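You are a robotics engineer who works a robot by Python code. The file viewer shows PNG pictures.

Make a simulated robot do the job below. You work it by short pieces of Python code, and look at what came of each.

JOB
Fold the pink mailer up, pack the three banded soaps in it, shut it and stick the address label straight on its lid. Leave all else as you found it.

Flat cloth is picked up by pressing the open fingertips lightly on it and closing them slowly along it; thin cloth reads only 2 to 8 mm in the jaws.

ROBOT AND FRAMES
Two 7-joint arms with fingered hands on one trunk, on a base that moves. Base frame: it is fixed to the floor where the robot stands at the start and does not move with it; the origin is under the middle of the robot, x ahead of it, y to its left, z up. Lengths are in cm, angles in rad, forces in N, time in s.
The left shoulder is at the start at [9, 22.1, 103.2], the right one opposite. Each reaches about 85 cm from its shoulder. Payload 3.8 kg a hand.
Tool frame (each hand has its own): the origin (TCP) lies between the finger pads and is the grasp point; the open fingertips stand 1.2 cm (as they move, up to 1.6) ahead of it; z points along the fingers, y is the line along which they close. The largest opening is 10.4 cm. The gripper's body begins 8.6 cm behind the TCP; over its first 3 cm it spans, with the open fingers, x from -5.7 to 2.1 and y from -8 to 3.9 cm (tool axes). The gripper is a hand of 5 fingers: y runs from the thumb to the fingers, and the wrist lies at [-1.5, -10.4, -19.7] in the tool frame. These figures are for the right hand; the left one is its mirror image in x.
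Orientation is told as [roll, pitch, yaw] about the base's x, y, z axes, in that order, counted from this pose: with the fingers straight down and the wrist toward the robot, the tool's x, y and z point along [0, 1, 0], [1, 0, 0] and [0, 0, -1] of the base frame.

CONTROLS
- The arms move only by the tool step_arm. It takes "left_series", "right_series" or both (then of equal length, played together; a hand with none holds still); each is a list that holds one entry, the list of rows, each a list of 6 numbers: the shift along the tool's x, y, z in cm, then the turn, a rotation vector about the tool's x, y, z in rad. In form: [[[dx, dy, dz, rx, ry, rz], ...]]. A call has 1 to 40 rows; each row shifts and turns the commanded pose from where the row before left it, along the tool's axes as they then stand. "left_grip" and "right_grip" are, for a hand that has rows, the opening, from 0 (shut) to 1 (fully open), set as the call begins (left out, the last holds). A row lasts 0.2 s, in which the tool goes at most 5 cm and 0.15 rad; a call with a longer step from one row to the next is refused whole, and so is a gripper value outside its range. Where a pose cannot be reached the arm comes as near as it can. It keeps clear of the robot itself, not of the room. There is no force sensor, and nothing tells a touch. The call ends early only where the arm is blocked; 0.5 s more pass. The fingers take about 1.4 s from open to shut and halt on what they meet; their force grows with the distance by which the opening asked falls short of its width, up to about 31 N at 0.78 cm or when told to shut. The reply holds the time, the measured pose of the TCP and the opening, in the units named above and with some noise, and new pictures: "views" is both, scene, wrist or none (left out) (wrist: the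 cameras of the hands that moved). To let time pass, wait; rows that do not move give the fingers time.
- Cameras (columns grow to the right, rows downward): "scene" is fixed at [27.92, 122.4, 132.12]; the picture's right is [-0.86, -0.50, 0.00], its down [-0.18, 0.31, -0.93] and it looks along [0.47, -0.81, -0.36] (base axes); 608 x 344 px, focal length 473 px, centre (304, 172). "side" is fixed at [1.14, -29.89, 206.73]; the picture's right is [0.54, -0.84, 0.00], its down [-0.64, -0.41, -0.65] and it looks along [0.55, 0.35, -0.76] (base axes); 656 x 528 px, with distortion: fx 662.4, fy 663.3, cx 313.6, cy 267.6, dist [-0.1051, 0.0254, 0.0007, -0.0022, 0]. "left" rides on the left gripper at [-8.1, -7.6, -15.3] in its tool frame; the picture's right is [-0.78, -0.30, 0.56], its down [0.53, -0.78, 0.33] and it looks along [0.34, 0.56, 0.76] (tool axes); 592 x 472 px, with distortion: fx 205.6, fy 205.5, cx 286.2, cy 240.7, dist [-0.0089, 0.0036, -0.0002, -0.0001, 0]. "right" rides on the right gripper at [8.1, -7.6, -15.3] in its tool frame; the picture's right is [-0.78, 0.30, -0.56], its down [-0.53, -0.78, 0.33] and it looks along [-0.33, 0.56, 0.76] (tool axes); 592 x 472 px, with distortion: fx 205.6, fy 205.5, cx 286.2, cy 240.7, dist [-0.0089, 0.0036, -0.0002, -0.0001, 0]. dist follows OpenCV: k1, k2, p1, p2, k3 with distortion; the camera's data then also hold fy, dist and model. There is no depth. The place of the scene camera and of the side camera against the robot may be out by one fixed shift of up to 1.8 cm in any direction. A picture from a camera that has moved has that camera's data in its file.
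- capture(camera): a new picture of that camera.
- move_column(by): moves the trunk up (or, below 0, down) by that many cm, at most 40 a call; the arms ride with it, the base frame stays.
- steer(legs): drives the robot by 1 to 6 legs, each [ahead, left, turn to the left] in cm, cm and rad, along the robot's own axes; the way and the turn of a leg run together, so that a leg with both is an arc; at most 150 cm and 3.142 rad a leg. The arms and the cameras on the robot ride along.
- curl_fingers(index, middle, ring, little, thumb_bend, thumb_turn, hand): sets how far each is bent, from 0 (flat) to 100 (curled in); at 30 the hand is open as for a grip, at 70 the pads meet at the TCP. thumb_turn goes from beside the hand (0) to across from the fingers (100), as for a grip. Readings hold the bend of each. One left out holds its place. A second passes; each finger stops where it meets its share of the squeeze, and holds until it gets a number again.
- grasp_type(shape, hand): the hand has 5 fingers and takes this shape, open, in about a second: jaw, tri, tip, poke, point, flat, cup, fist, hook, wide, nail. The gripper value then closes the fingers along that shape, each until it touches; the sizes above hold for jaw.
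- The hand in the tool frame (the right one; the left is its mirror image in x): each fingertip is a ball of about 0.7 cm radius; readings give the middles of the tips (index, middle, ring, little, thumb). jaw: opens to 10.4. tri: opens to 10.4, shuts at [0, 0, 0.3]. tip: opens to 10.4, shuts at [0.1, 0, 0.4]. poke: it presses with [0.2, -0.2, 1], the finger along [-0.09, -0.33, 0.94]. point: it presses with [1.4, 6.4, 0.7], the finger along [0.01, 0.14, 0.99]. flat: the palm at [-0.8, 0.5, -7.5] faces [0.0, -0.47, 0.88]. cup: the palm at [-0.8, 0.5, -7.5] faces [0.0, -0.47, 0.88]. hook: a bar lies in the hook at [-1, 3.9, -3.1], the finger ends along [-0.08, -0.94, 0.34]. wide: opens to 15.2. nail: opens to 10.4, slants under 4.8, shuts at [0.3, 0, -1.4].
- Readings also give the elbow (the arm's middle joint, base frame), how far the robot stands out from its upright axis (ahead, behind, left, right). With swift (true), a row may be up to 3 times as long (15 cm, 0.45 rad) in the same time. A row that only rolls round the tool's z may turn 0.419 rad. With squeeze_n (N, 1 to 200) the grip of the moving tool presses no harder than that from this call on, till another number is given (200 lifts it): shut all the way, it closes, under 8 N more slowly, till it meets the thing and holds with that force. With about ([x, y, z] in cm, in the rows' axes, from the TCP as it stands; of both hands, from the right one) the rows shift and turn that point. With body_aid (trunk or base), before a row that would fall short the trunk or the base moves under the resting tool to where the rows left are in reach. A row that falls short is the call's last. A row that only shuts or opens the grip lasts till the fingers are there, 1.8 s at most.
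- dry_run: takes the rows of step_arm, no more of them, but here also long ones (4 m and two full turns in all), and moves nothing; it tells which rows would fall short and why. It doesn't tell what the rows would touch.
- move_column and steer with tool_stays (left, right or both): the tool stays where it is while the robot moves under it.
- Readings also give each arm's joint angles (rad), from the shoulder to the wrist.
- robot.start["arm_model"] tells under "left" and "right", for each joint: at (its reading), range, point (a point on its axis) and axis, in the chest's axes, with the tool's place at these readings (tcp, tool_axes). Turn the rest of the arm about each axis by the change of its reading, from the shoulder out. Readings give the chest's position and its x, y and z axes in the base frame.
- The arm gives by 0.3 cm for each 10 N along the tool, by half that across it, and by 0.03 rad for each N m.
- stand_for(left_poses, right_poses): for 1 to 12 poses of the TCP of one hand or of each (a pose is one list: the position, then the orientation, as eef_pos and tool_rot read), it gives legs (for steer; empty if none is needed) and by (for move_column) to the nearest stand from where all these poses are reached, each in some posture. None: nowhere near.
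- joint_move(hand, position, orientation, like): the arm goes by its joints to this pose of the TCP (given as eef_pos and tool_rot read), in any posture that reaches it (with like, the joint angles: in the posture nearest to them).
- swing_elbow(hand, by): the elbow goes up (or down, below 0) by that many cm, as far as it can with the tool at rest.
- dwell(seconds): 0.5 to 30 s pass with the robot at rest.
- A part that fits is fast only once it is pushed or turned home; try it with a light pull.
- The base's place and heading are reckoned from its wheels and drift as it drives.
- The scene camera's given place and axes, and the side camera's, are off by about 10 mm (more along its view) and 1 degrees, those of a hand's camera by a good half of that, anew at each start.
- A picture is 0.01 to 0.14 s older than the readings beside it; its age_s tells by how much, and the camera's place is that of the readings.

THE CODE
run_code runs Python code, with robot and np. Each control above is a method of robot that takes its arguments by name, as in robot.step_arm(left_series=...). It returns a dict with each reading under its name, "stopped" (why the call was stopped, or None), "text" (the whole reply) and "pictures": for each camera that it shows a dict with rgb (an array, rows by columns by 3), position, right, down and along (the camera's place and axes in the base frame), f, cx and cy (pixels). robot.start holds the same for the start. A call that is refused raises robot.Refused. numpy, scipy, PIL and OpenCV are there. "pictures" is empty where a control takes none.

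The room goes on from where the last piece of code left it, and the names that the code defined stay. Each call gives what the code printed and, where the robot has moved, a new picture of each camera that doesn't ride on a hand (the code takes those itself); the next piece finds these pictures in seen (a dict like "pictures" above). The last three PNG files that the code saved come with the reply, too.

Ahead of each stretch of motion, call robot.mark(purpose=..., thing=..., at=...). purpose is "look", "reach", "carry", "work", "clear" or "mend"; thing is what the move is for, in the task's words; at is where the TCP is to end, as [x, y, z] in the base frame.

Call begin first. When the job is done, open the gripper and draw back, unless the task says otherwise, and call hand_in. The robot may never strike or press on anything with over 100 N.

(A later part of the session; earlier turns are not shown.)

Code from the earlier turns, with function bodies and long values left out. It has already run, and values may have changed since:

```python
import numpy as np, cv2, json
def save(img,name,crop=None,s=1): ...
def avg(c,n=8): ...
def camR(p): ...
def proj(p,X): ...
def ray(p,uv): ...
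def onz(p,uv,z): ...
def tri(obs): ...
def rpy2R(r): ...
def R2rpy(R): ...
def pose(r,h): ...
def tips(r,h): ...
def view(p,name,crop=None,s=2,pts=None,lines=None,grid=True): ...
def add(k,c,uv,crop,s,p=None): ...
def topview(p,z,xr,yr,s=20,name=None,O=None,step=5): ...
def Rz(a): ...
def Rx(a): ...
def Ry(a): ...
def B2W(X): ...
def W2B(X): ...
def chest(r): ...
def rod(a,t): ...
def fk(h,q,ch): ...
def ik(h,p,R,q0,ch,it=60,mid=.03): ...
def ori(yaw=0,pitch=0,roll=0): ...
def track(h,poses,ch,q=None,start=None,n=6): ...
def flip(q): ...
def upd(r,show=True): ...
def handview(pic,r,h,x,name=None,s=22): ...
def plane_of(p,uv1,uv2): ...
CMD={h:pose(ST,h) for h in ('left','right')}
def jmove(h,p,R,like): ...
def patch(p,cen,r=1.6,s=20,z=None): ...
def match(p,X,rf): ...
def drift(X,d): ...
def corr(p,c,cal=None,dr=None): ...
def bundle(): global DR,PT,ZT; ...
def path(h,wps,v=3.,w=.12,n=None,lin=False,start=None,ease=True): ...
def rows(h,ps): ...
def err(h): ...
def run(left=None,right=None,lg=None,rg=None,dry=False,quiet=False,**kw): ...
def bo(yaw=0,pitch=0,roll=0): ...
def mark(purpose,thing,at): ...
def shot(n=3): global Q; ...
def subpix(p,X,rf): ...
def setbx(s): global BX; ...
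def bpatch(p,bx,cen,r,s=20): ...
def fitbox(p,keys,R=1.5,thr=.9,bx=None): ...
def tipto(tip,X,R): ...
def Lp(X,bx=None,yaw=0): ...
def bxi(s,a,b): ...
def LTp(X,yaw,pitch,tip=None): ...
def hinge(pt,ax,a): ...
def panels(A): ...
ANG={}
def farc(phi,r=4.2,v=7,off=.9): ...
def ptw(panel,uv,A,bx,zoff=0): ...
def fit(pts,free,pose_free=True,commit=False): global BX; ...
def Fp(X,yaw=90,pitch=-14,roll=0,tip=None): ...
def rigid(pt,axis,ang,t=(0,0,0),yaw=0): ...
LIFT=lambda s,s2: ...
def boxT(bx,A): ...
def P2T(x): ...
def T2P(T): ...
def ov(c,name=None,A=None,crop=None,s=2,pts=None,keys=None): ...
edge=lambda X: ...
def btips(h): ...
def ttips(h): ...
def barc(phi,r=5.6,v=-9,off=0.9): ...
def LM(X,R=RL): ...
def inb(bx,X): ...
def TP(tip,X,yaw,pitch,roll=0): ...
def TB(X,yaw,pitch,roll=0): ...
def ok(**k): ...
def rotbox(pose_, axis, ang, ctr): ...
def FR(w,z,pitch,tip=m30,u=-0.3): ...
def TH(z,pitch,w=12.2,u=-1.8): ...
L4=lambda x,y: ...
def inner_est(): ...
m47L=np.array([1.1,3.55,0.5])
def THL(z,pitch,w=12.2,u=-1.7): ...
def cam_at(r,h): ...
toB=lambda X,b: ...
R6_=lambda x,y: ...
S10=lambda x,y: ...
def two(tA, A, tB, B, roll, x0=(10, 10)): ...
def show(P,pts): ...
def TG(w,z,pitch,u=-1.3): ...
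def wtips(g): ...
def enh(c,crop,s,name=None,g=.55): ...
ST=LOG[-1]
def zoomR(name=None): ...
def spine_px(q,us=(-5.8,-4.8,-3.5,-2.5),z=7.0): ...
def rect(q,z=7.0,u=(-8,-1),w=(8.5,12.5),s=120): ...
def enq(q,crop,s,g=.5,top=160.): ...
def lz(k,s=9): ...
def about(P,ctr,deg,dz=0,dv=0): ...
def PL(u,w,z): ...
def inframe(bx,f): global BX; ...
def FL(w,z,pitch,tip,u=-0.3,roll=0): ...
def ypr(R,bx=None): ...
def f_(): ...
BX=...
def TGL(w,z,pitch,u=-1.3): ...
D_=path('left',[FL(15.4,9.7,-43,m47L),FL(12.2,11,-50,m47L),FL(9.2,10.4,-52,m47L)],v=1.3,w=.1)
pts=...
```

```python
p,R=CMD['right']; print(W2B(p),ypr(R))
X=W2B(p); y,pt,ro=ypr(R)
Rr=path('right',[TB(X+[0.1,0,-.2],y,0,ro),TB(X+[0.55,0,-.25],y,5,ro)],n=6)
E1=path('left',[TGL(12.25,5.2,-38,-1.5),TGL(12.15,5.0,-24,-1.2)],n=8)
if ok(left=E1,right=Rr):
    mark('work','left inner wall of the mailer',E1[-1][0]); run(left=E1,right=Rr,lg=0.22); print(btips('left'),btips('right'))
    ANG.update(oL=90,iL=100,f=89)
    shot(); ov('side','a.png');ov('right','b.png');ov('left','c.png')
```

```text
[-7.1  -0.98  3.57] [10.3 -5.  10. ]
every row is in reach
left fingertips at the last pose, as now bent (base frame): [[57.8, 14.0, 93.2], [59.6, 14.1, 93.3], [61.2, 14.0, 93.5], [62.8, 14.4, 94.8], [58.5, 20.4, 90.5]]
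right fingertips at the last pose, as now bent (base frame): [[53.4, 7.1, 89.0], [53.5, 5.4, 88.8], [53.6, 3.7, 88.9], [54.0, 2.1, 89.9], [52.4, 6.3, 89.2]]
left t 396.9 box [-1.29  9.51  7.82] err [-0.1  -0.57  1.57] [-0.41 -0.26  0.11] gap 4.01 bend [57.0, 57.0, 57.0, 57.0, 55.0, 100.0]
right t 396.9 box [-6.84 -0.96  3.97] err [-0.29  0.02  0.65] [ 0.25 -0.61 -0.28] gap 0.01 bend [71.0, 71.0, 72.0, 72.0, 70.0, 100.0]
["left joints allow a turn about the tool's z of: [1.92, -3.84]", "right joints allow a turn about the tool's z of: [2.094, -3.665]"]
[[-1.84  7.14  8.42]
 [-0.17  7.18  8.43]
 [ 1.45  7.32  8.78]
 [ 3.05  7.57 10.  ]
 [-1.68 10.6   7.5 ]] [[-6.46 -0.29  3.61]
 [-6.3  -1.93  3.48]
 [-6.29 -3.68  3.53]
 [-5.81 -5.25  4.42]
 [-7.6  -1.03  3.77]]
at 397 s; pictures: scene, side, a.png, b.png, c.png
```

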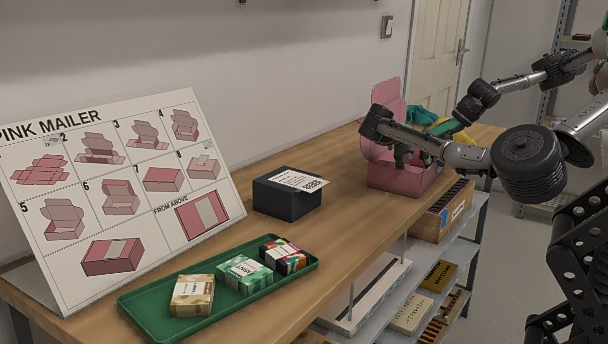

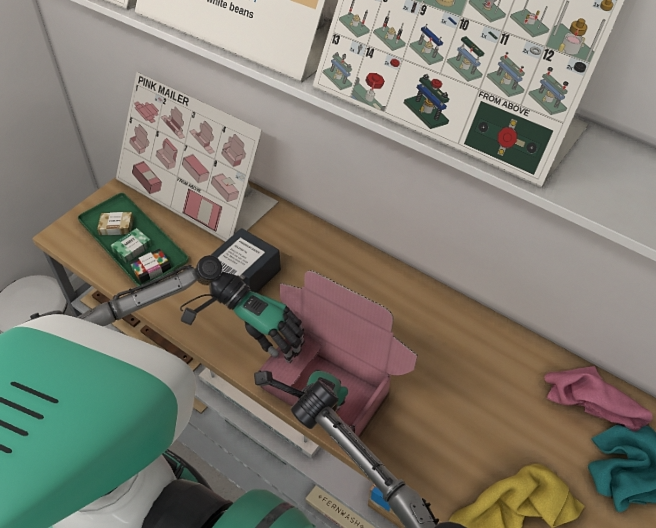

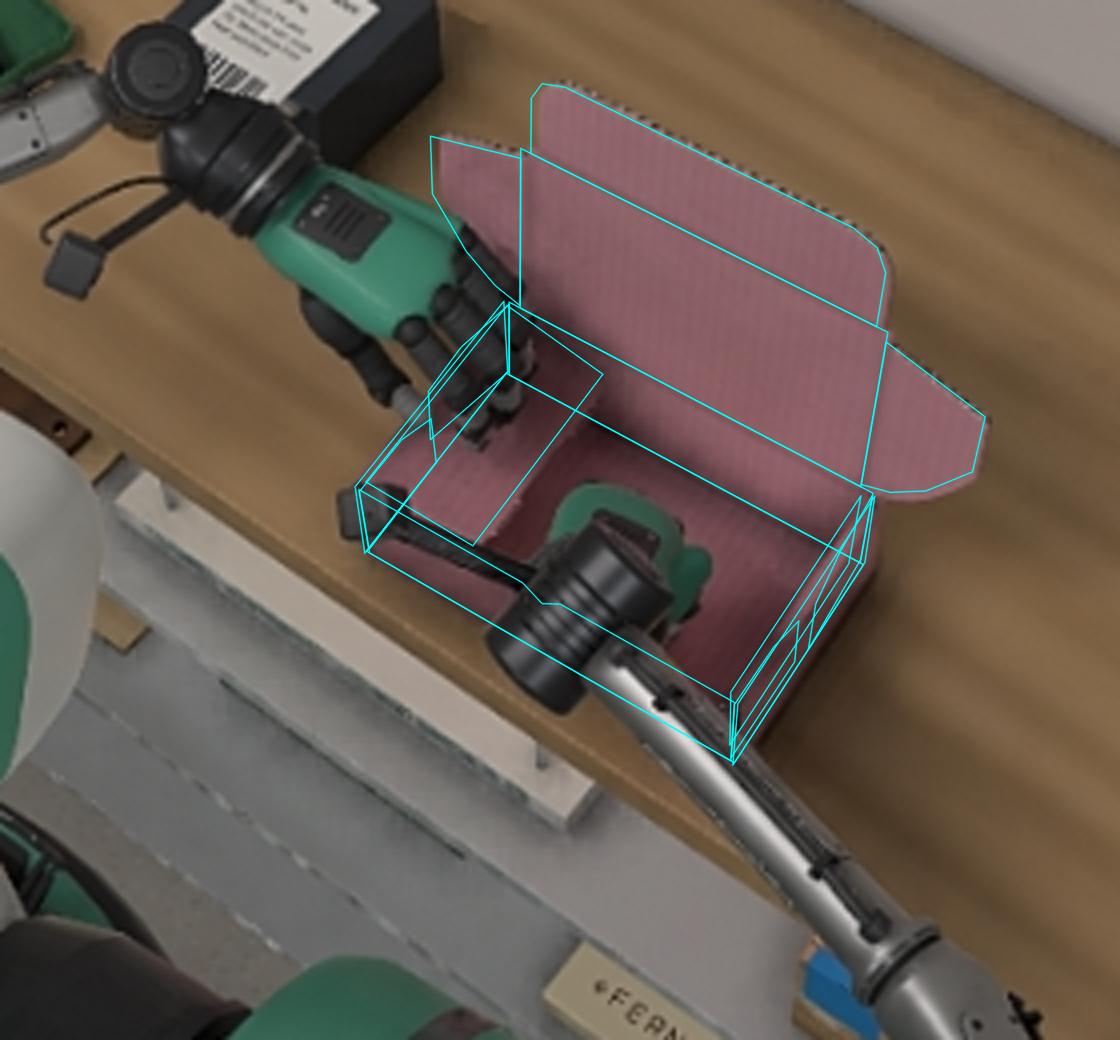

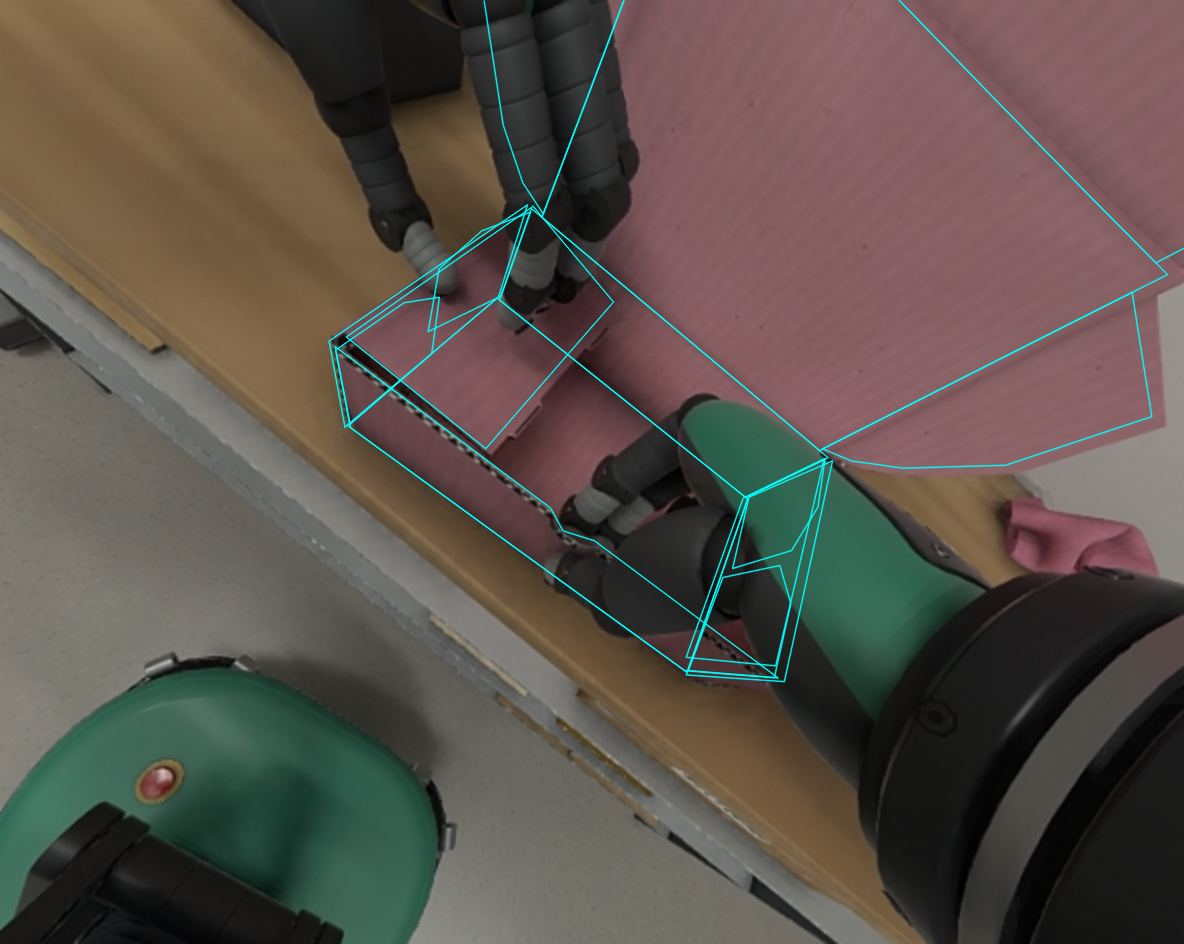

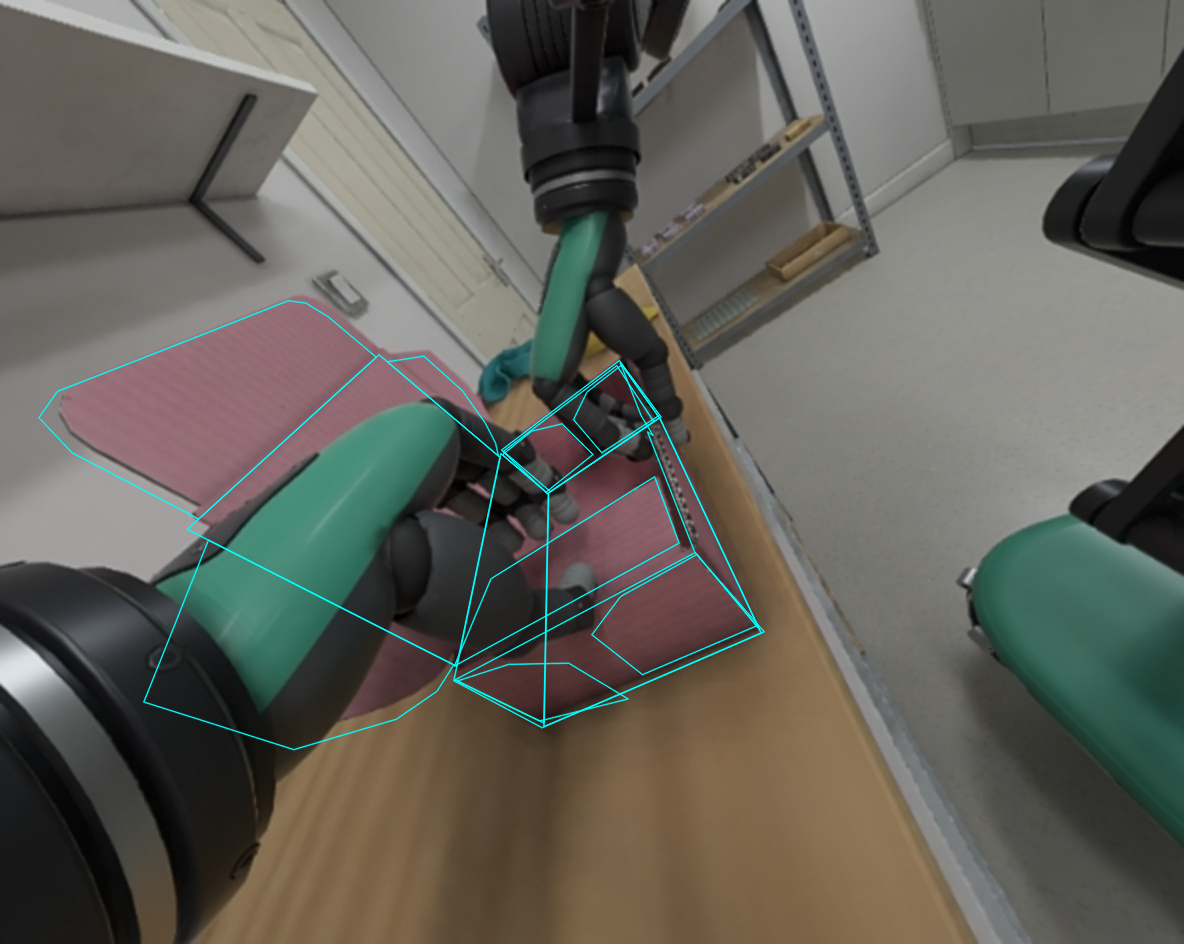

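```python
U=path('left',[TGL(11.3,7.3,-16,-1.4),TGL(11.15,7.95,3,-1.4)],n=6)
mark('mend','left inner wall of the mailer',U[-1][0]); run(left=U); print(btips('left'),ttips('left'),btips('right'))
shot(); ov('side','a.png',keys=['floor','f']);ov('right','b.png',keys=['floor','f']);ov('left','c.png',keys=['floor','f'])
```

```text
left t 398.9 box [-1.43  8.77  8.31] err [-0.03  0.04  0.19] [ 0.26 -0.4   0.08] gap 3.71 bend [57.0, 57.0, 57.0, 56.0, 54.0, 100.0]
["left joints allow a turn about the tool's z of: [2.269, -2.269]"]
[[-1.97  6.4   7.74]
 [-0.3   6.43  7.77]
 [ 1.32  6.39  8.15]
 [ 2.89  5.91  9.36]
 [-1.27 11.17  8.26]] [[-0.55  2.4   0.43]
 [ 1.12  2.37  0.41]
 [ 2.74  2.39  0.04]
 [ 4.32  2.81 -1.18]
 [ 0.16 -2.39  0.19]] [[-6.32 -0.2   3.56]
 [-6.16 -1.85  3.43]
 [-6.14 -3.6   3.48]
 [-5.64 -5.16  4.37]
 [-7.46 -0.95  3.73]]
at 399 s; pictures: scene, side, a.png, b.png, c.png
```

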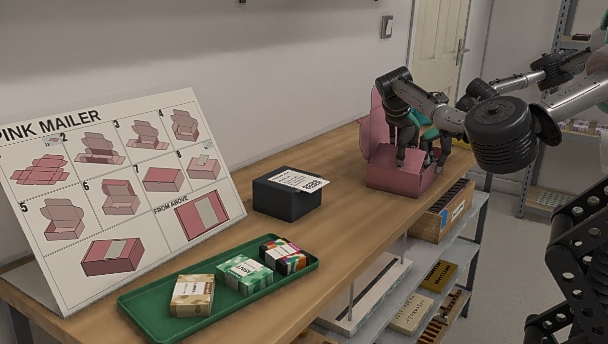

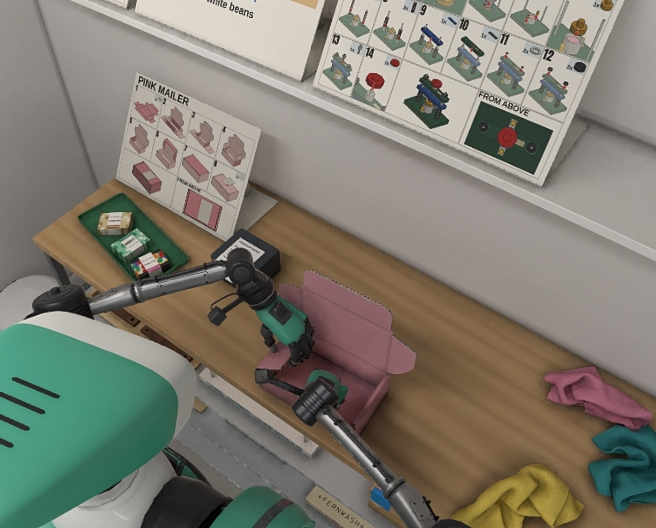

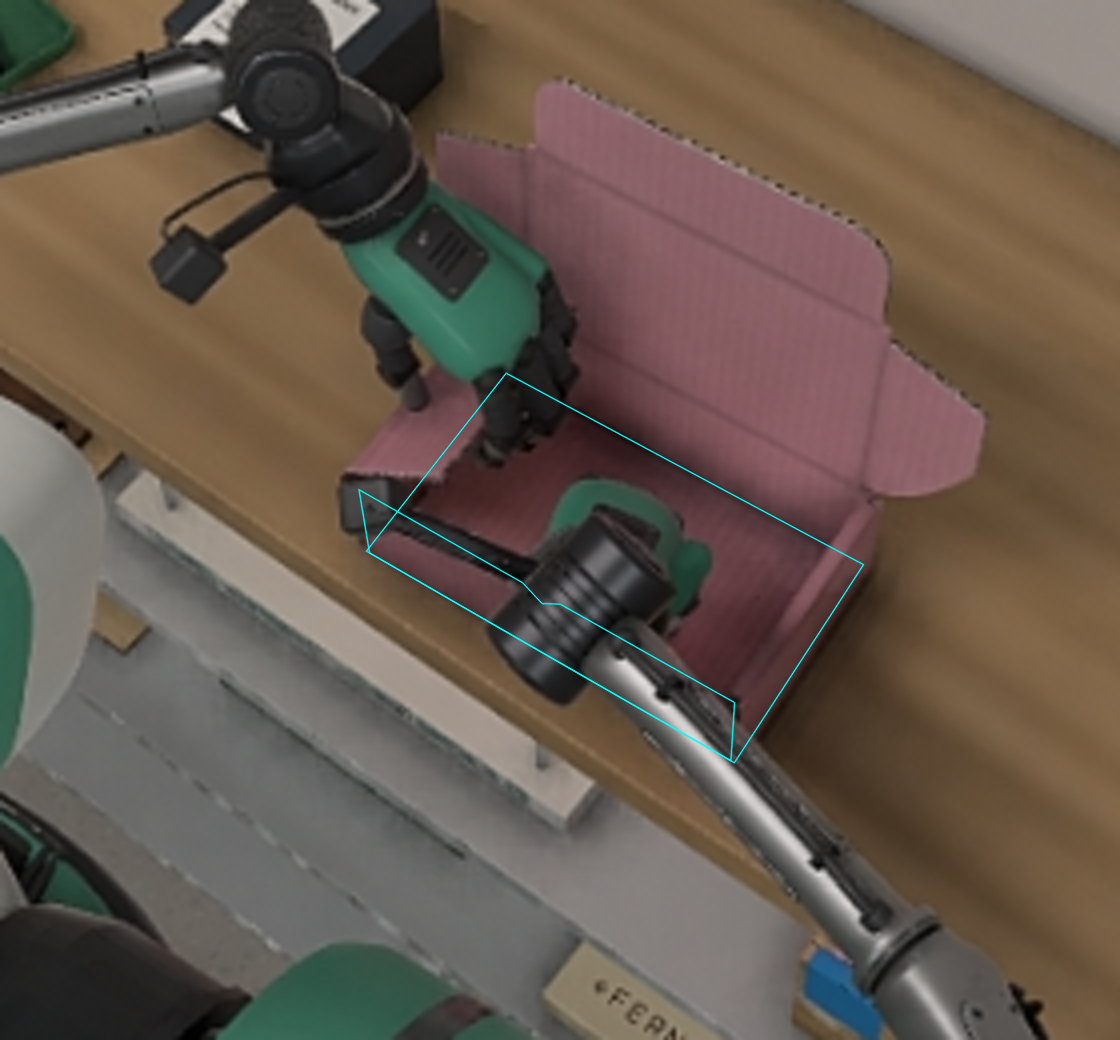

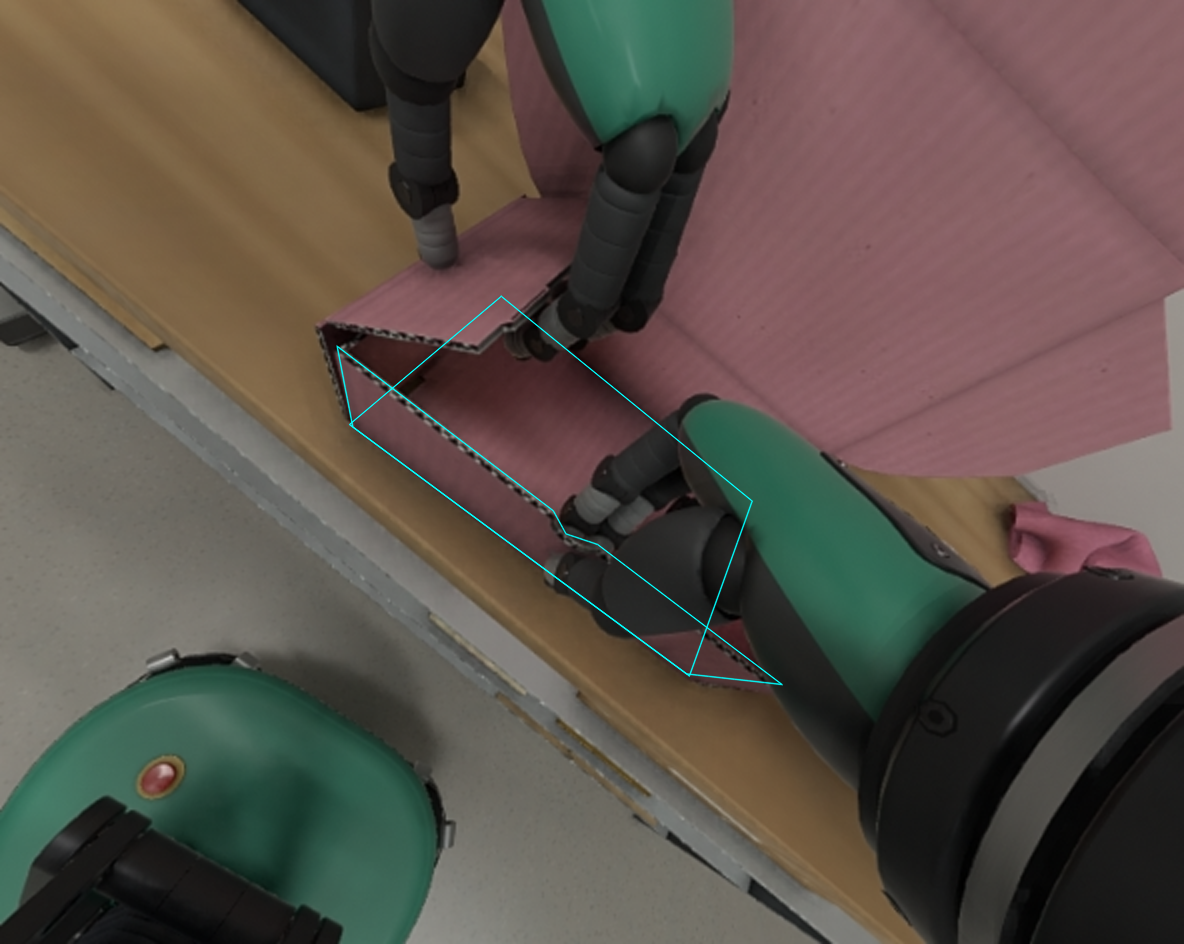

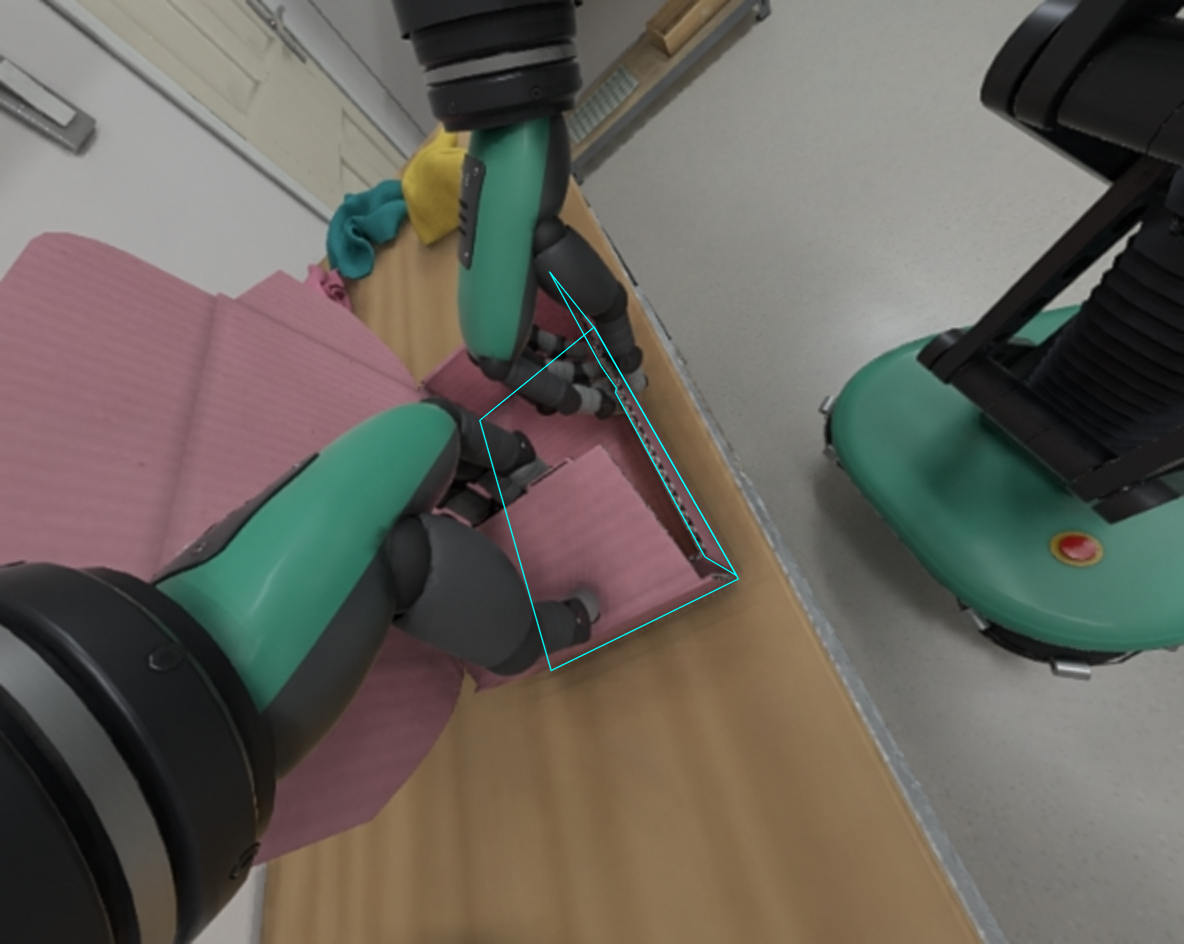

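```python
t43=np.array([0,-2.9,.3]); m43=np.array([1.12,2.88,.4])
U=path('left',[FL(6.8,12,-10,m43),FL(9.8,15,-28,m43),FL(16,15,-38,m43),FL(20,12.8,-42,m43)],v=2.2,w=.12)
if ok(left=U):
    mark('mend','left inner wall of the mailer',U[-1][0]); run(left=U,lg=0.283); print(btips('left'),ttips('left'),btips('right'))
    ANG.update(oL=42,iL=39)
    shot(); ov('side','a.png');ov('right','b.png');ov('left','c.png')
```

```text
every row is in reach
left fingertips at the last pose, as now bent (base frame): [[57.7, 27.6, 98.4], [59.4, 27.5, 98.4], [61.0, 27.7, 98.7], [62.6, 28.3, 99.9], [58.4, 31.2, 95.4]]
left t 402.4 box [-1.39 22.46 11.04] err [ 0.03  0.05 -0.13] [ 0.06 -0.04  0.14] gap 4.34 bend [54.0, 53.0, 53.0, 53.0, 54.0, 100.0]
["left joints allow a turn about the tool's z of: [1.571, -1.222]"]
[[-1.98 19.98 12.62]
 [-0.32 19.98 12.69]
 [ 1.28 20.3  12.85]
 [ 2.85 20.94 13.98]
 [-1.44 24.53  8.82]] [[-0.59  2.9   0.48]
 [ 1.07  2.95  0.43]
 [ 2.67  2.81  0.1 ]
 [ 4.24  3.1  -1.16]
 [-0.05 -3.03  0.26]] [[-6.32 -0.2   3.56]
 [-6.16 -1.85  3.43]
 [-6.14 -3.6   3.48]
 [-5.64 -5.16  4.37]
 [-7.46 -0.95  3.73]]
at 402 s; pictures: scene, side, a.png, b.png, c.png
```

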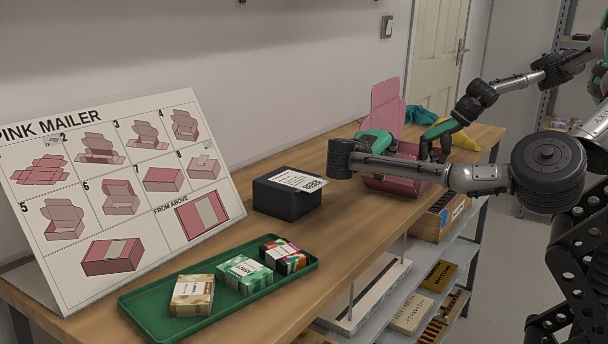

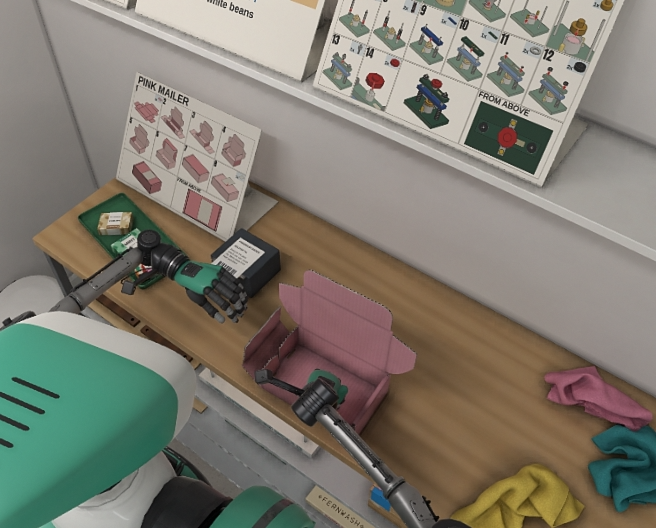

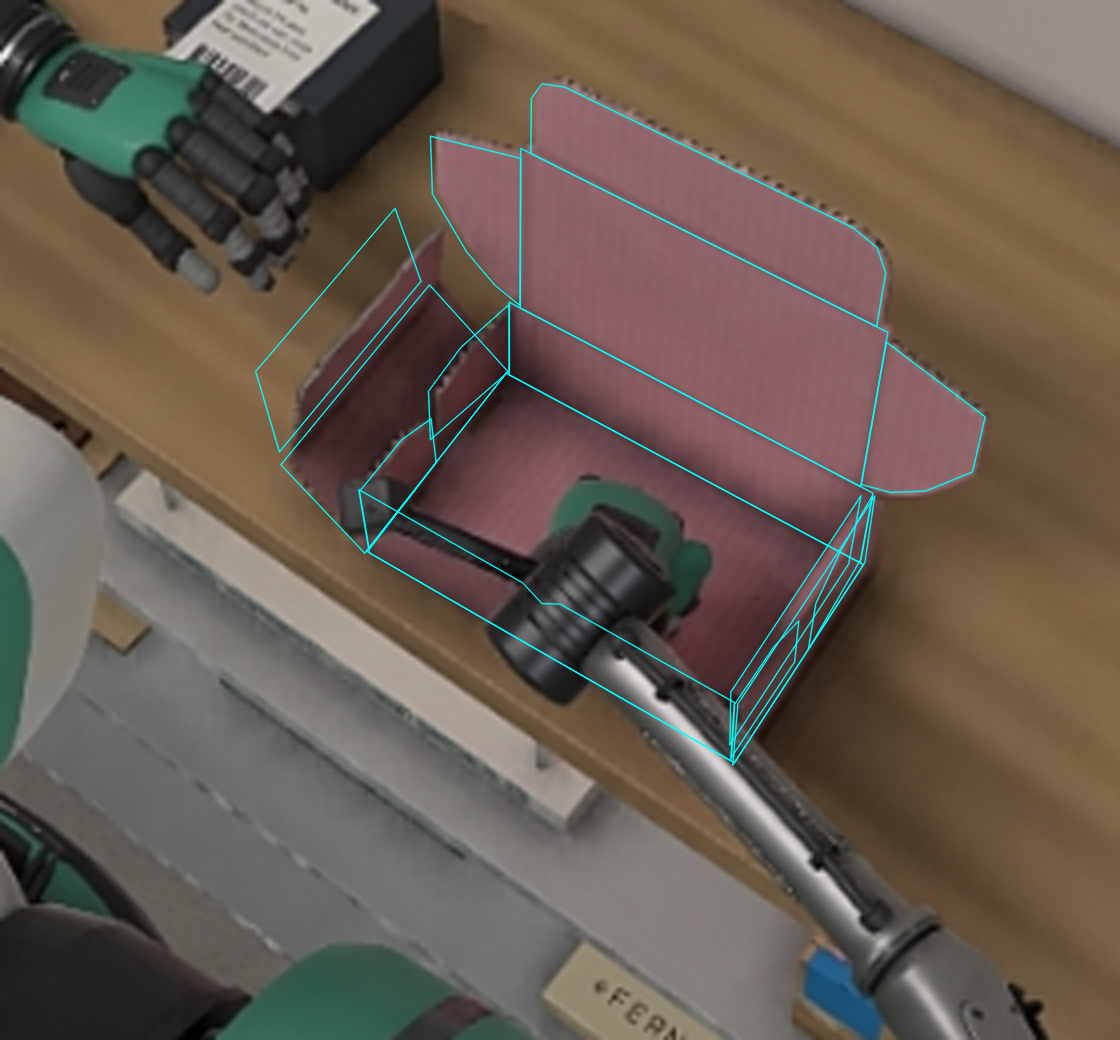

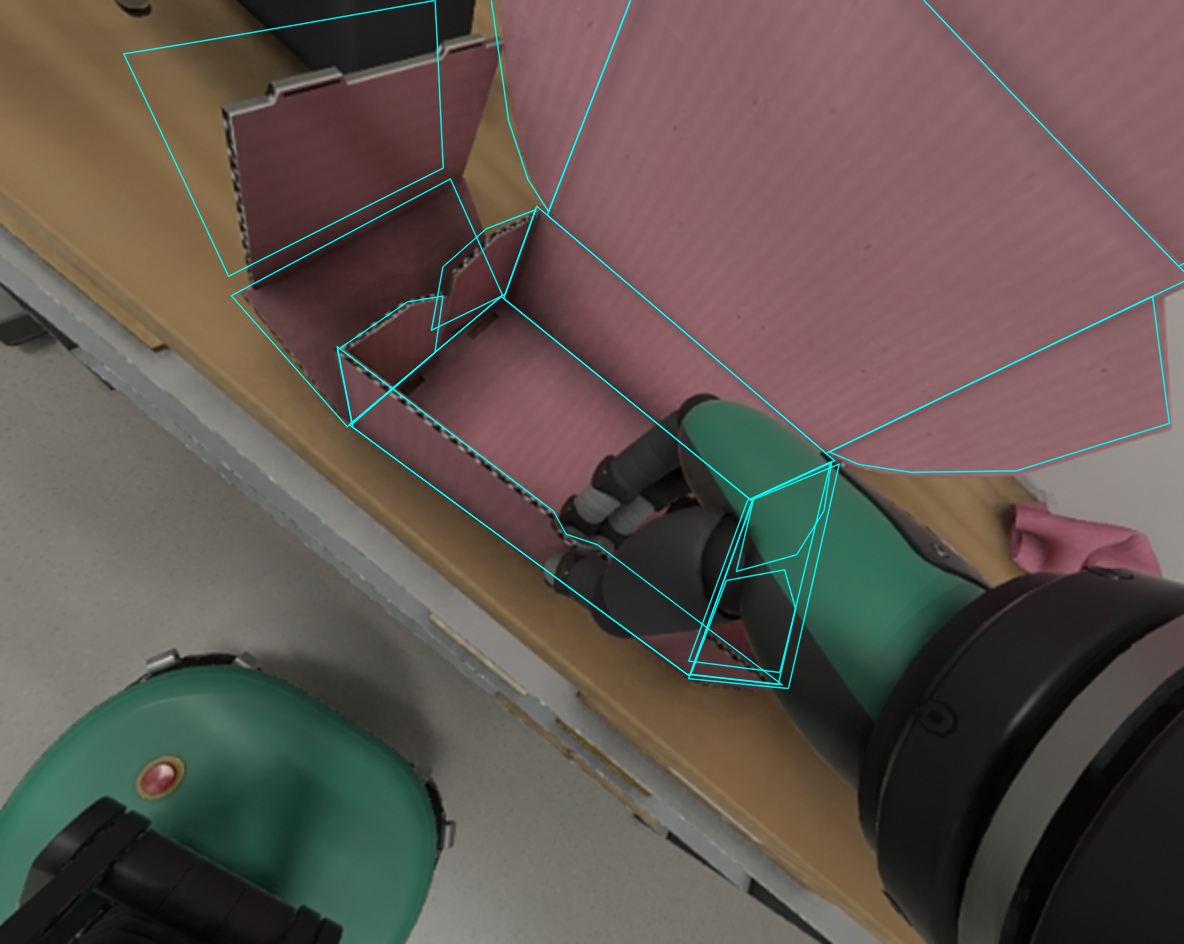

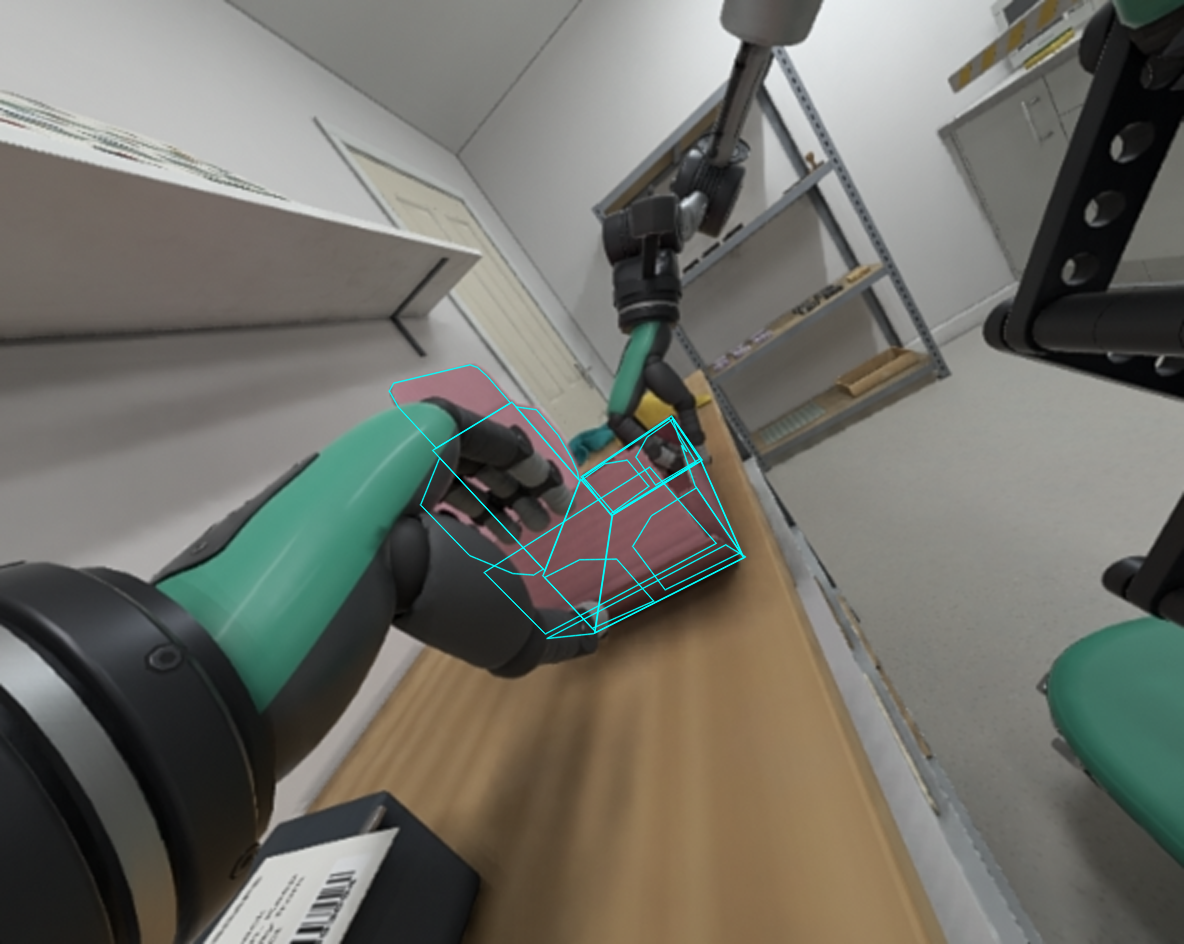

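```python
pts=[('right','oL',(-6.75,17.85),(243,290)),('right','f',(-13.1,11),(343,350)),('right','oL',(-6.75,11.2),(347,426)),('right','iL',(-6.05,24.75),(225,110)),('right','iL',(6.05,24.75),(500,42)),('right','floor',(6.45,10.85),(508,302)),('right','floor',(3.5,10.67),(483,324)),
('left','oL',(-6.75,11.2),(741,558)),('side','iL',(-6.05,24.75),(298,392)),('side','iL',(6.05,24.75),(445,230)),('side','dL',(23.4,15.8),(436,131)),('side','dR',(23.4,-15.8),(988,414)),('right','dR',(23.4,-15.8),(1171,428)),('right','b',(13.1,11),(538,208))]
fit(pts,['f','b','oL','iL'],commit=True)
for uv in [(0,17.85),(0,18.45),(0,22.2),(0,24.75)]: print(W2B(ptw('iL' if uv[1]>18 else 'oL',uv,ANG,BX)))
def T43(w,z,pitch,u=-1.3): return TP(t43,[u,w,z],-90,pitch,0)
U=path('left',[FL(17.6,9.7,-46,m43,u=-.1),FL(15.4,9.3,-46,m43,u=-.1),FL(12.5,9.7,-47,m43,u=-.1),FL(9.7,9.4,-46,m43,u=-.1),T43(12.2,4.8,-38,-1.2)],v=1.3,w=.1)
print(len(U),ok(left=U)); ov('right','b.png')
```

```text
[59.63  7.06 85.96] -1.05 {'f': np.float64(89.0), 'b': np.float64(86.4), 'oL': np.float64(47.2), 'iL': np.float64(55.0)} res mm [1.1 2.4 1.3 1.9 0.9 0.6 1.3 1.7 2.5 2.3 0.8 2.2 1.  2. ]
[-0.   15.72  5.03]
[-0.   15.88  5.6 ]
[ 0.   15.09  9.27]
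[ 0.   14.56 11.76]
every row is in reach
left fingertips at the last pose, as now bent (base frame): [[58.0, 14.7, 94.2], [59.7, 14.7, 94.2], [61.3, 14.8, 94.5], [62.8, 15.4, 95.6], [58.6, 19.4, 90.7]]
12 True
at 402 s; pictures: scene, side, b.png
```

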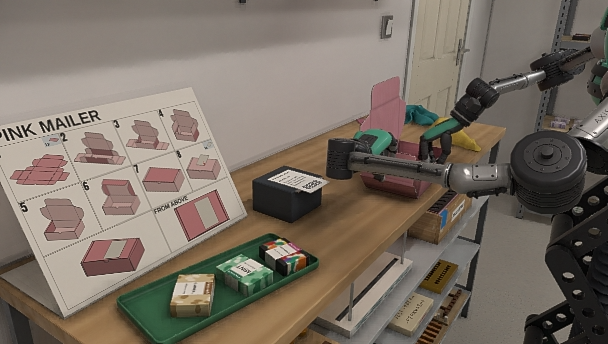

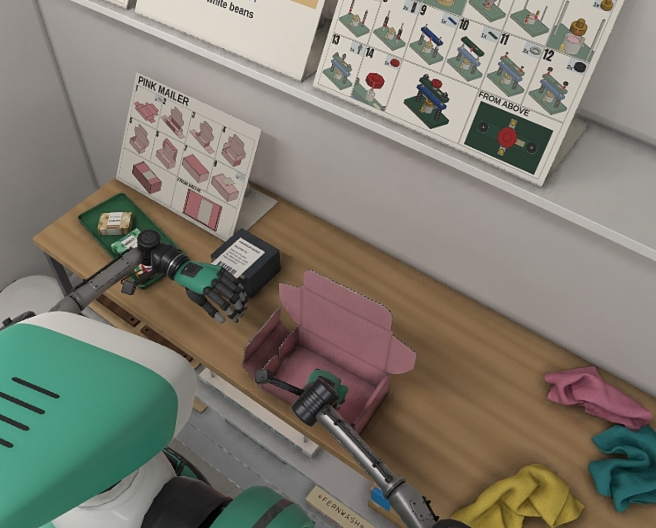

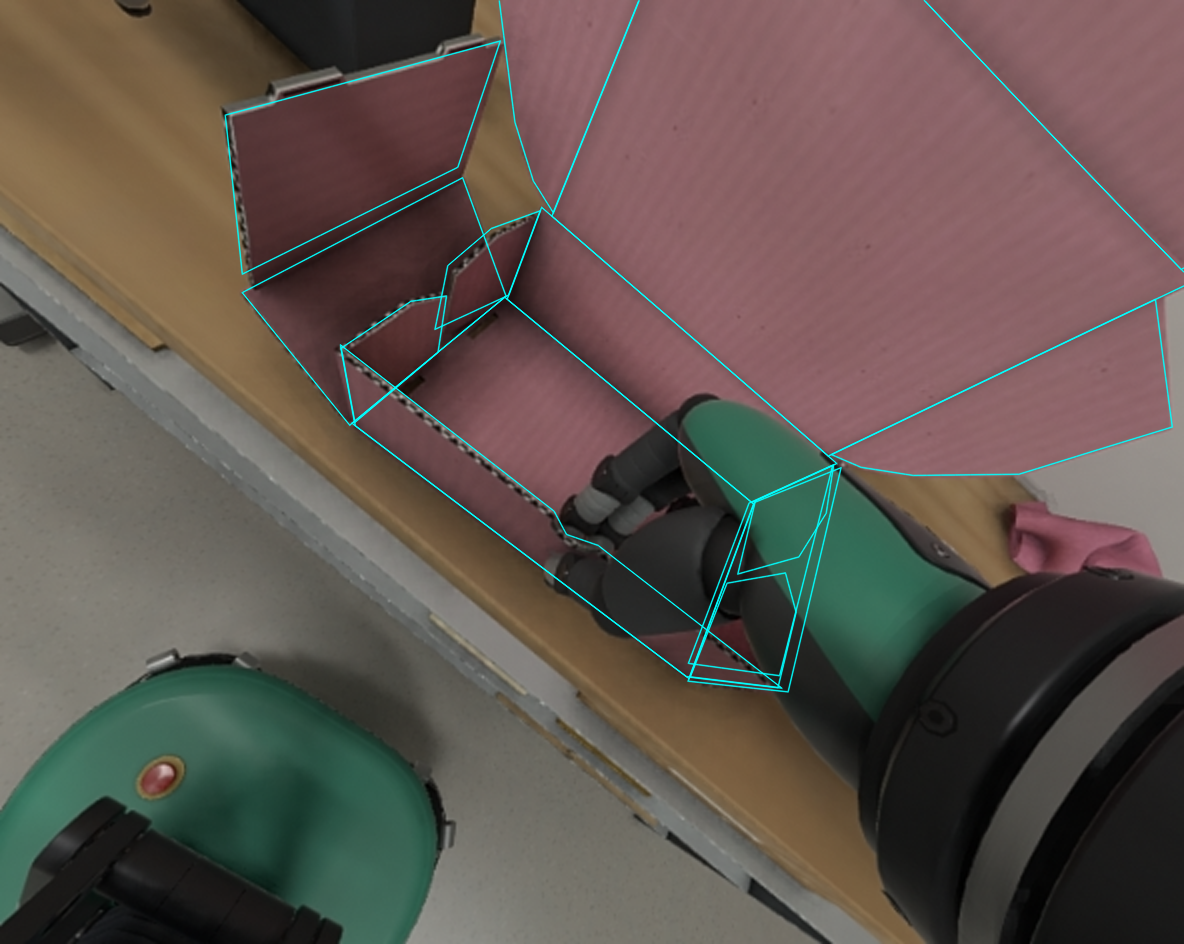

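```python
mark('work','left side wall of the mailer',U[-1][0]); run(left=U); print(btips('left'),ttips('left'),btips('right'))
ANG.update(oL=89,iL=80)
shot(); ov('side','a.png');ov('right','b.png');ov('left','c.png')
```

```text
left t 405.3 box [-1.22 10.06  6.96] err [-0.02 -0.04  0.14] [-0.11 -0.31  0.08] gap 4.18 bend [53.0, 53.0, 53.0, 53.0, 54.0, 100.0]
["left joints allow a turn about the tool's z of: [1.745, -0.873]"]
[[-1.91  7.54  8.25]
 [-0.16  7.47  8.45]
 [ 1.44  7.79  8.63]
 [ 3.    8.34  9.81]
 [-1.26 12.28  4.89]] [[-0.68  2.78  0.53]
 [ 1.07  2.95  0.43]
 [ 2.67  2.81  0.1 ]
 [ 4.24  3.1  -1.16]
 [-0.05 -3.03  0.26]] [[-6.32 -0.17  3.55]
 [-6.13 -1.81  3.42]
 [-6.09 -3.56  3.47]
 [-5.58 -5.11  4.36]
 [-7.44 -0.93  3.72]]
at 405 s; pictures: scene, side, a.png, b.png, c.png
```

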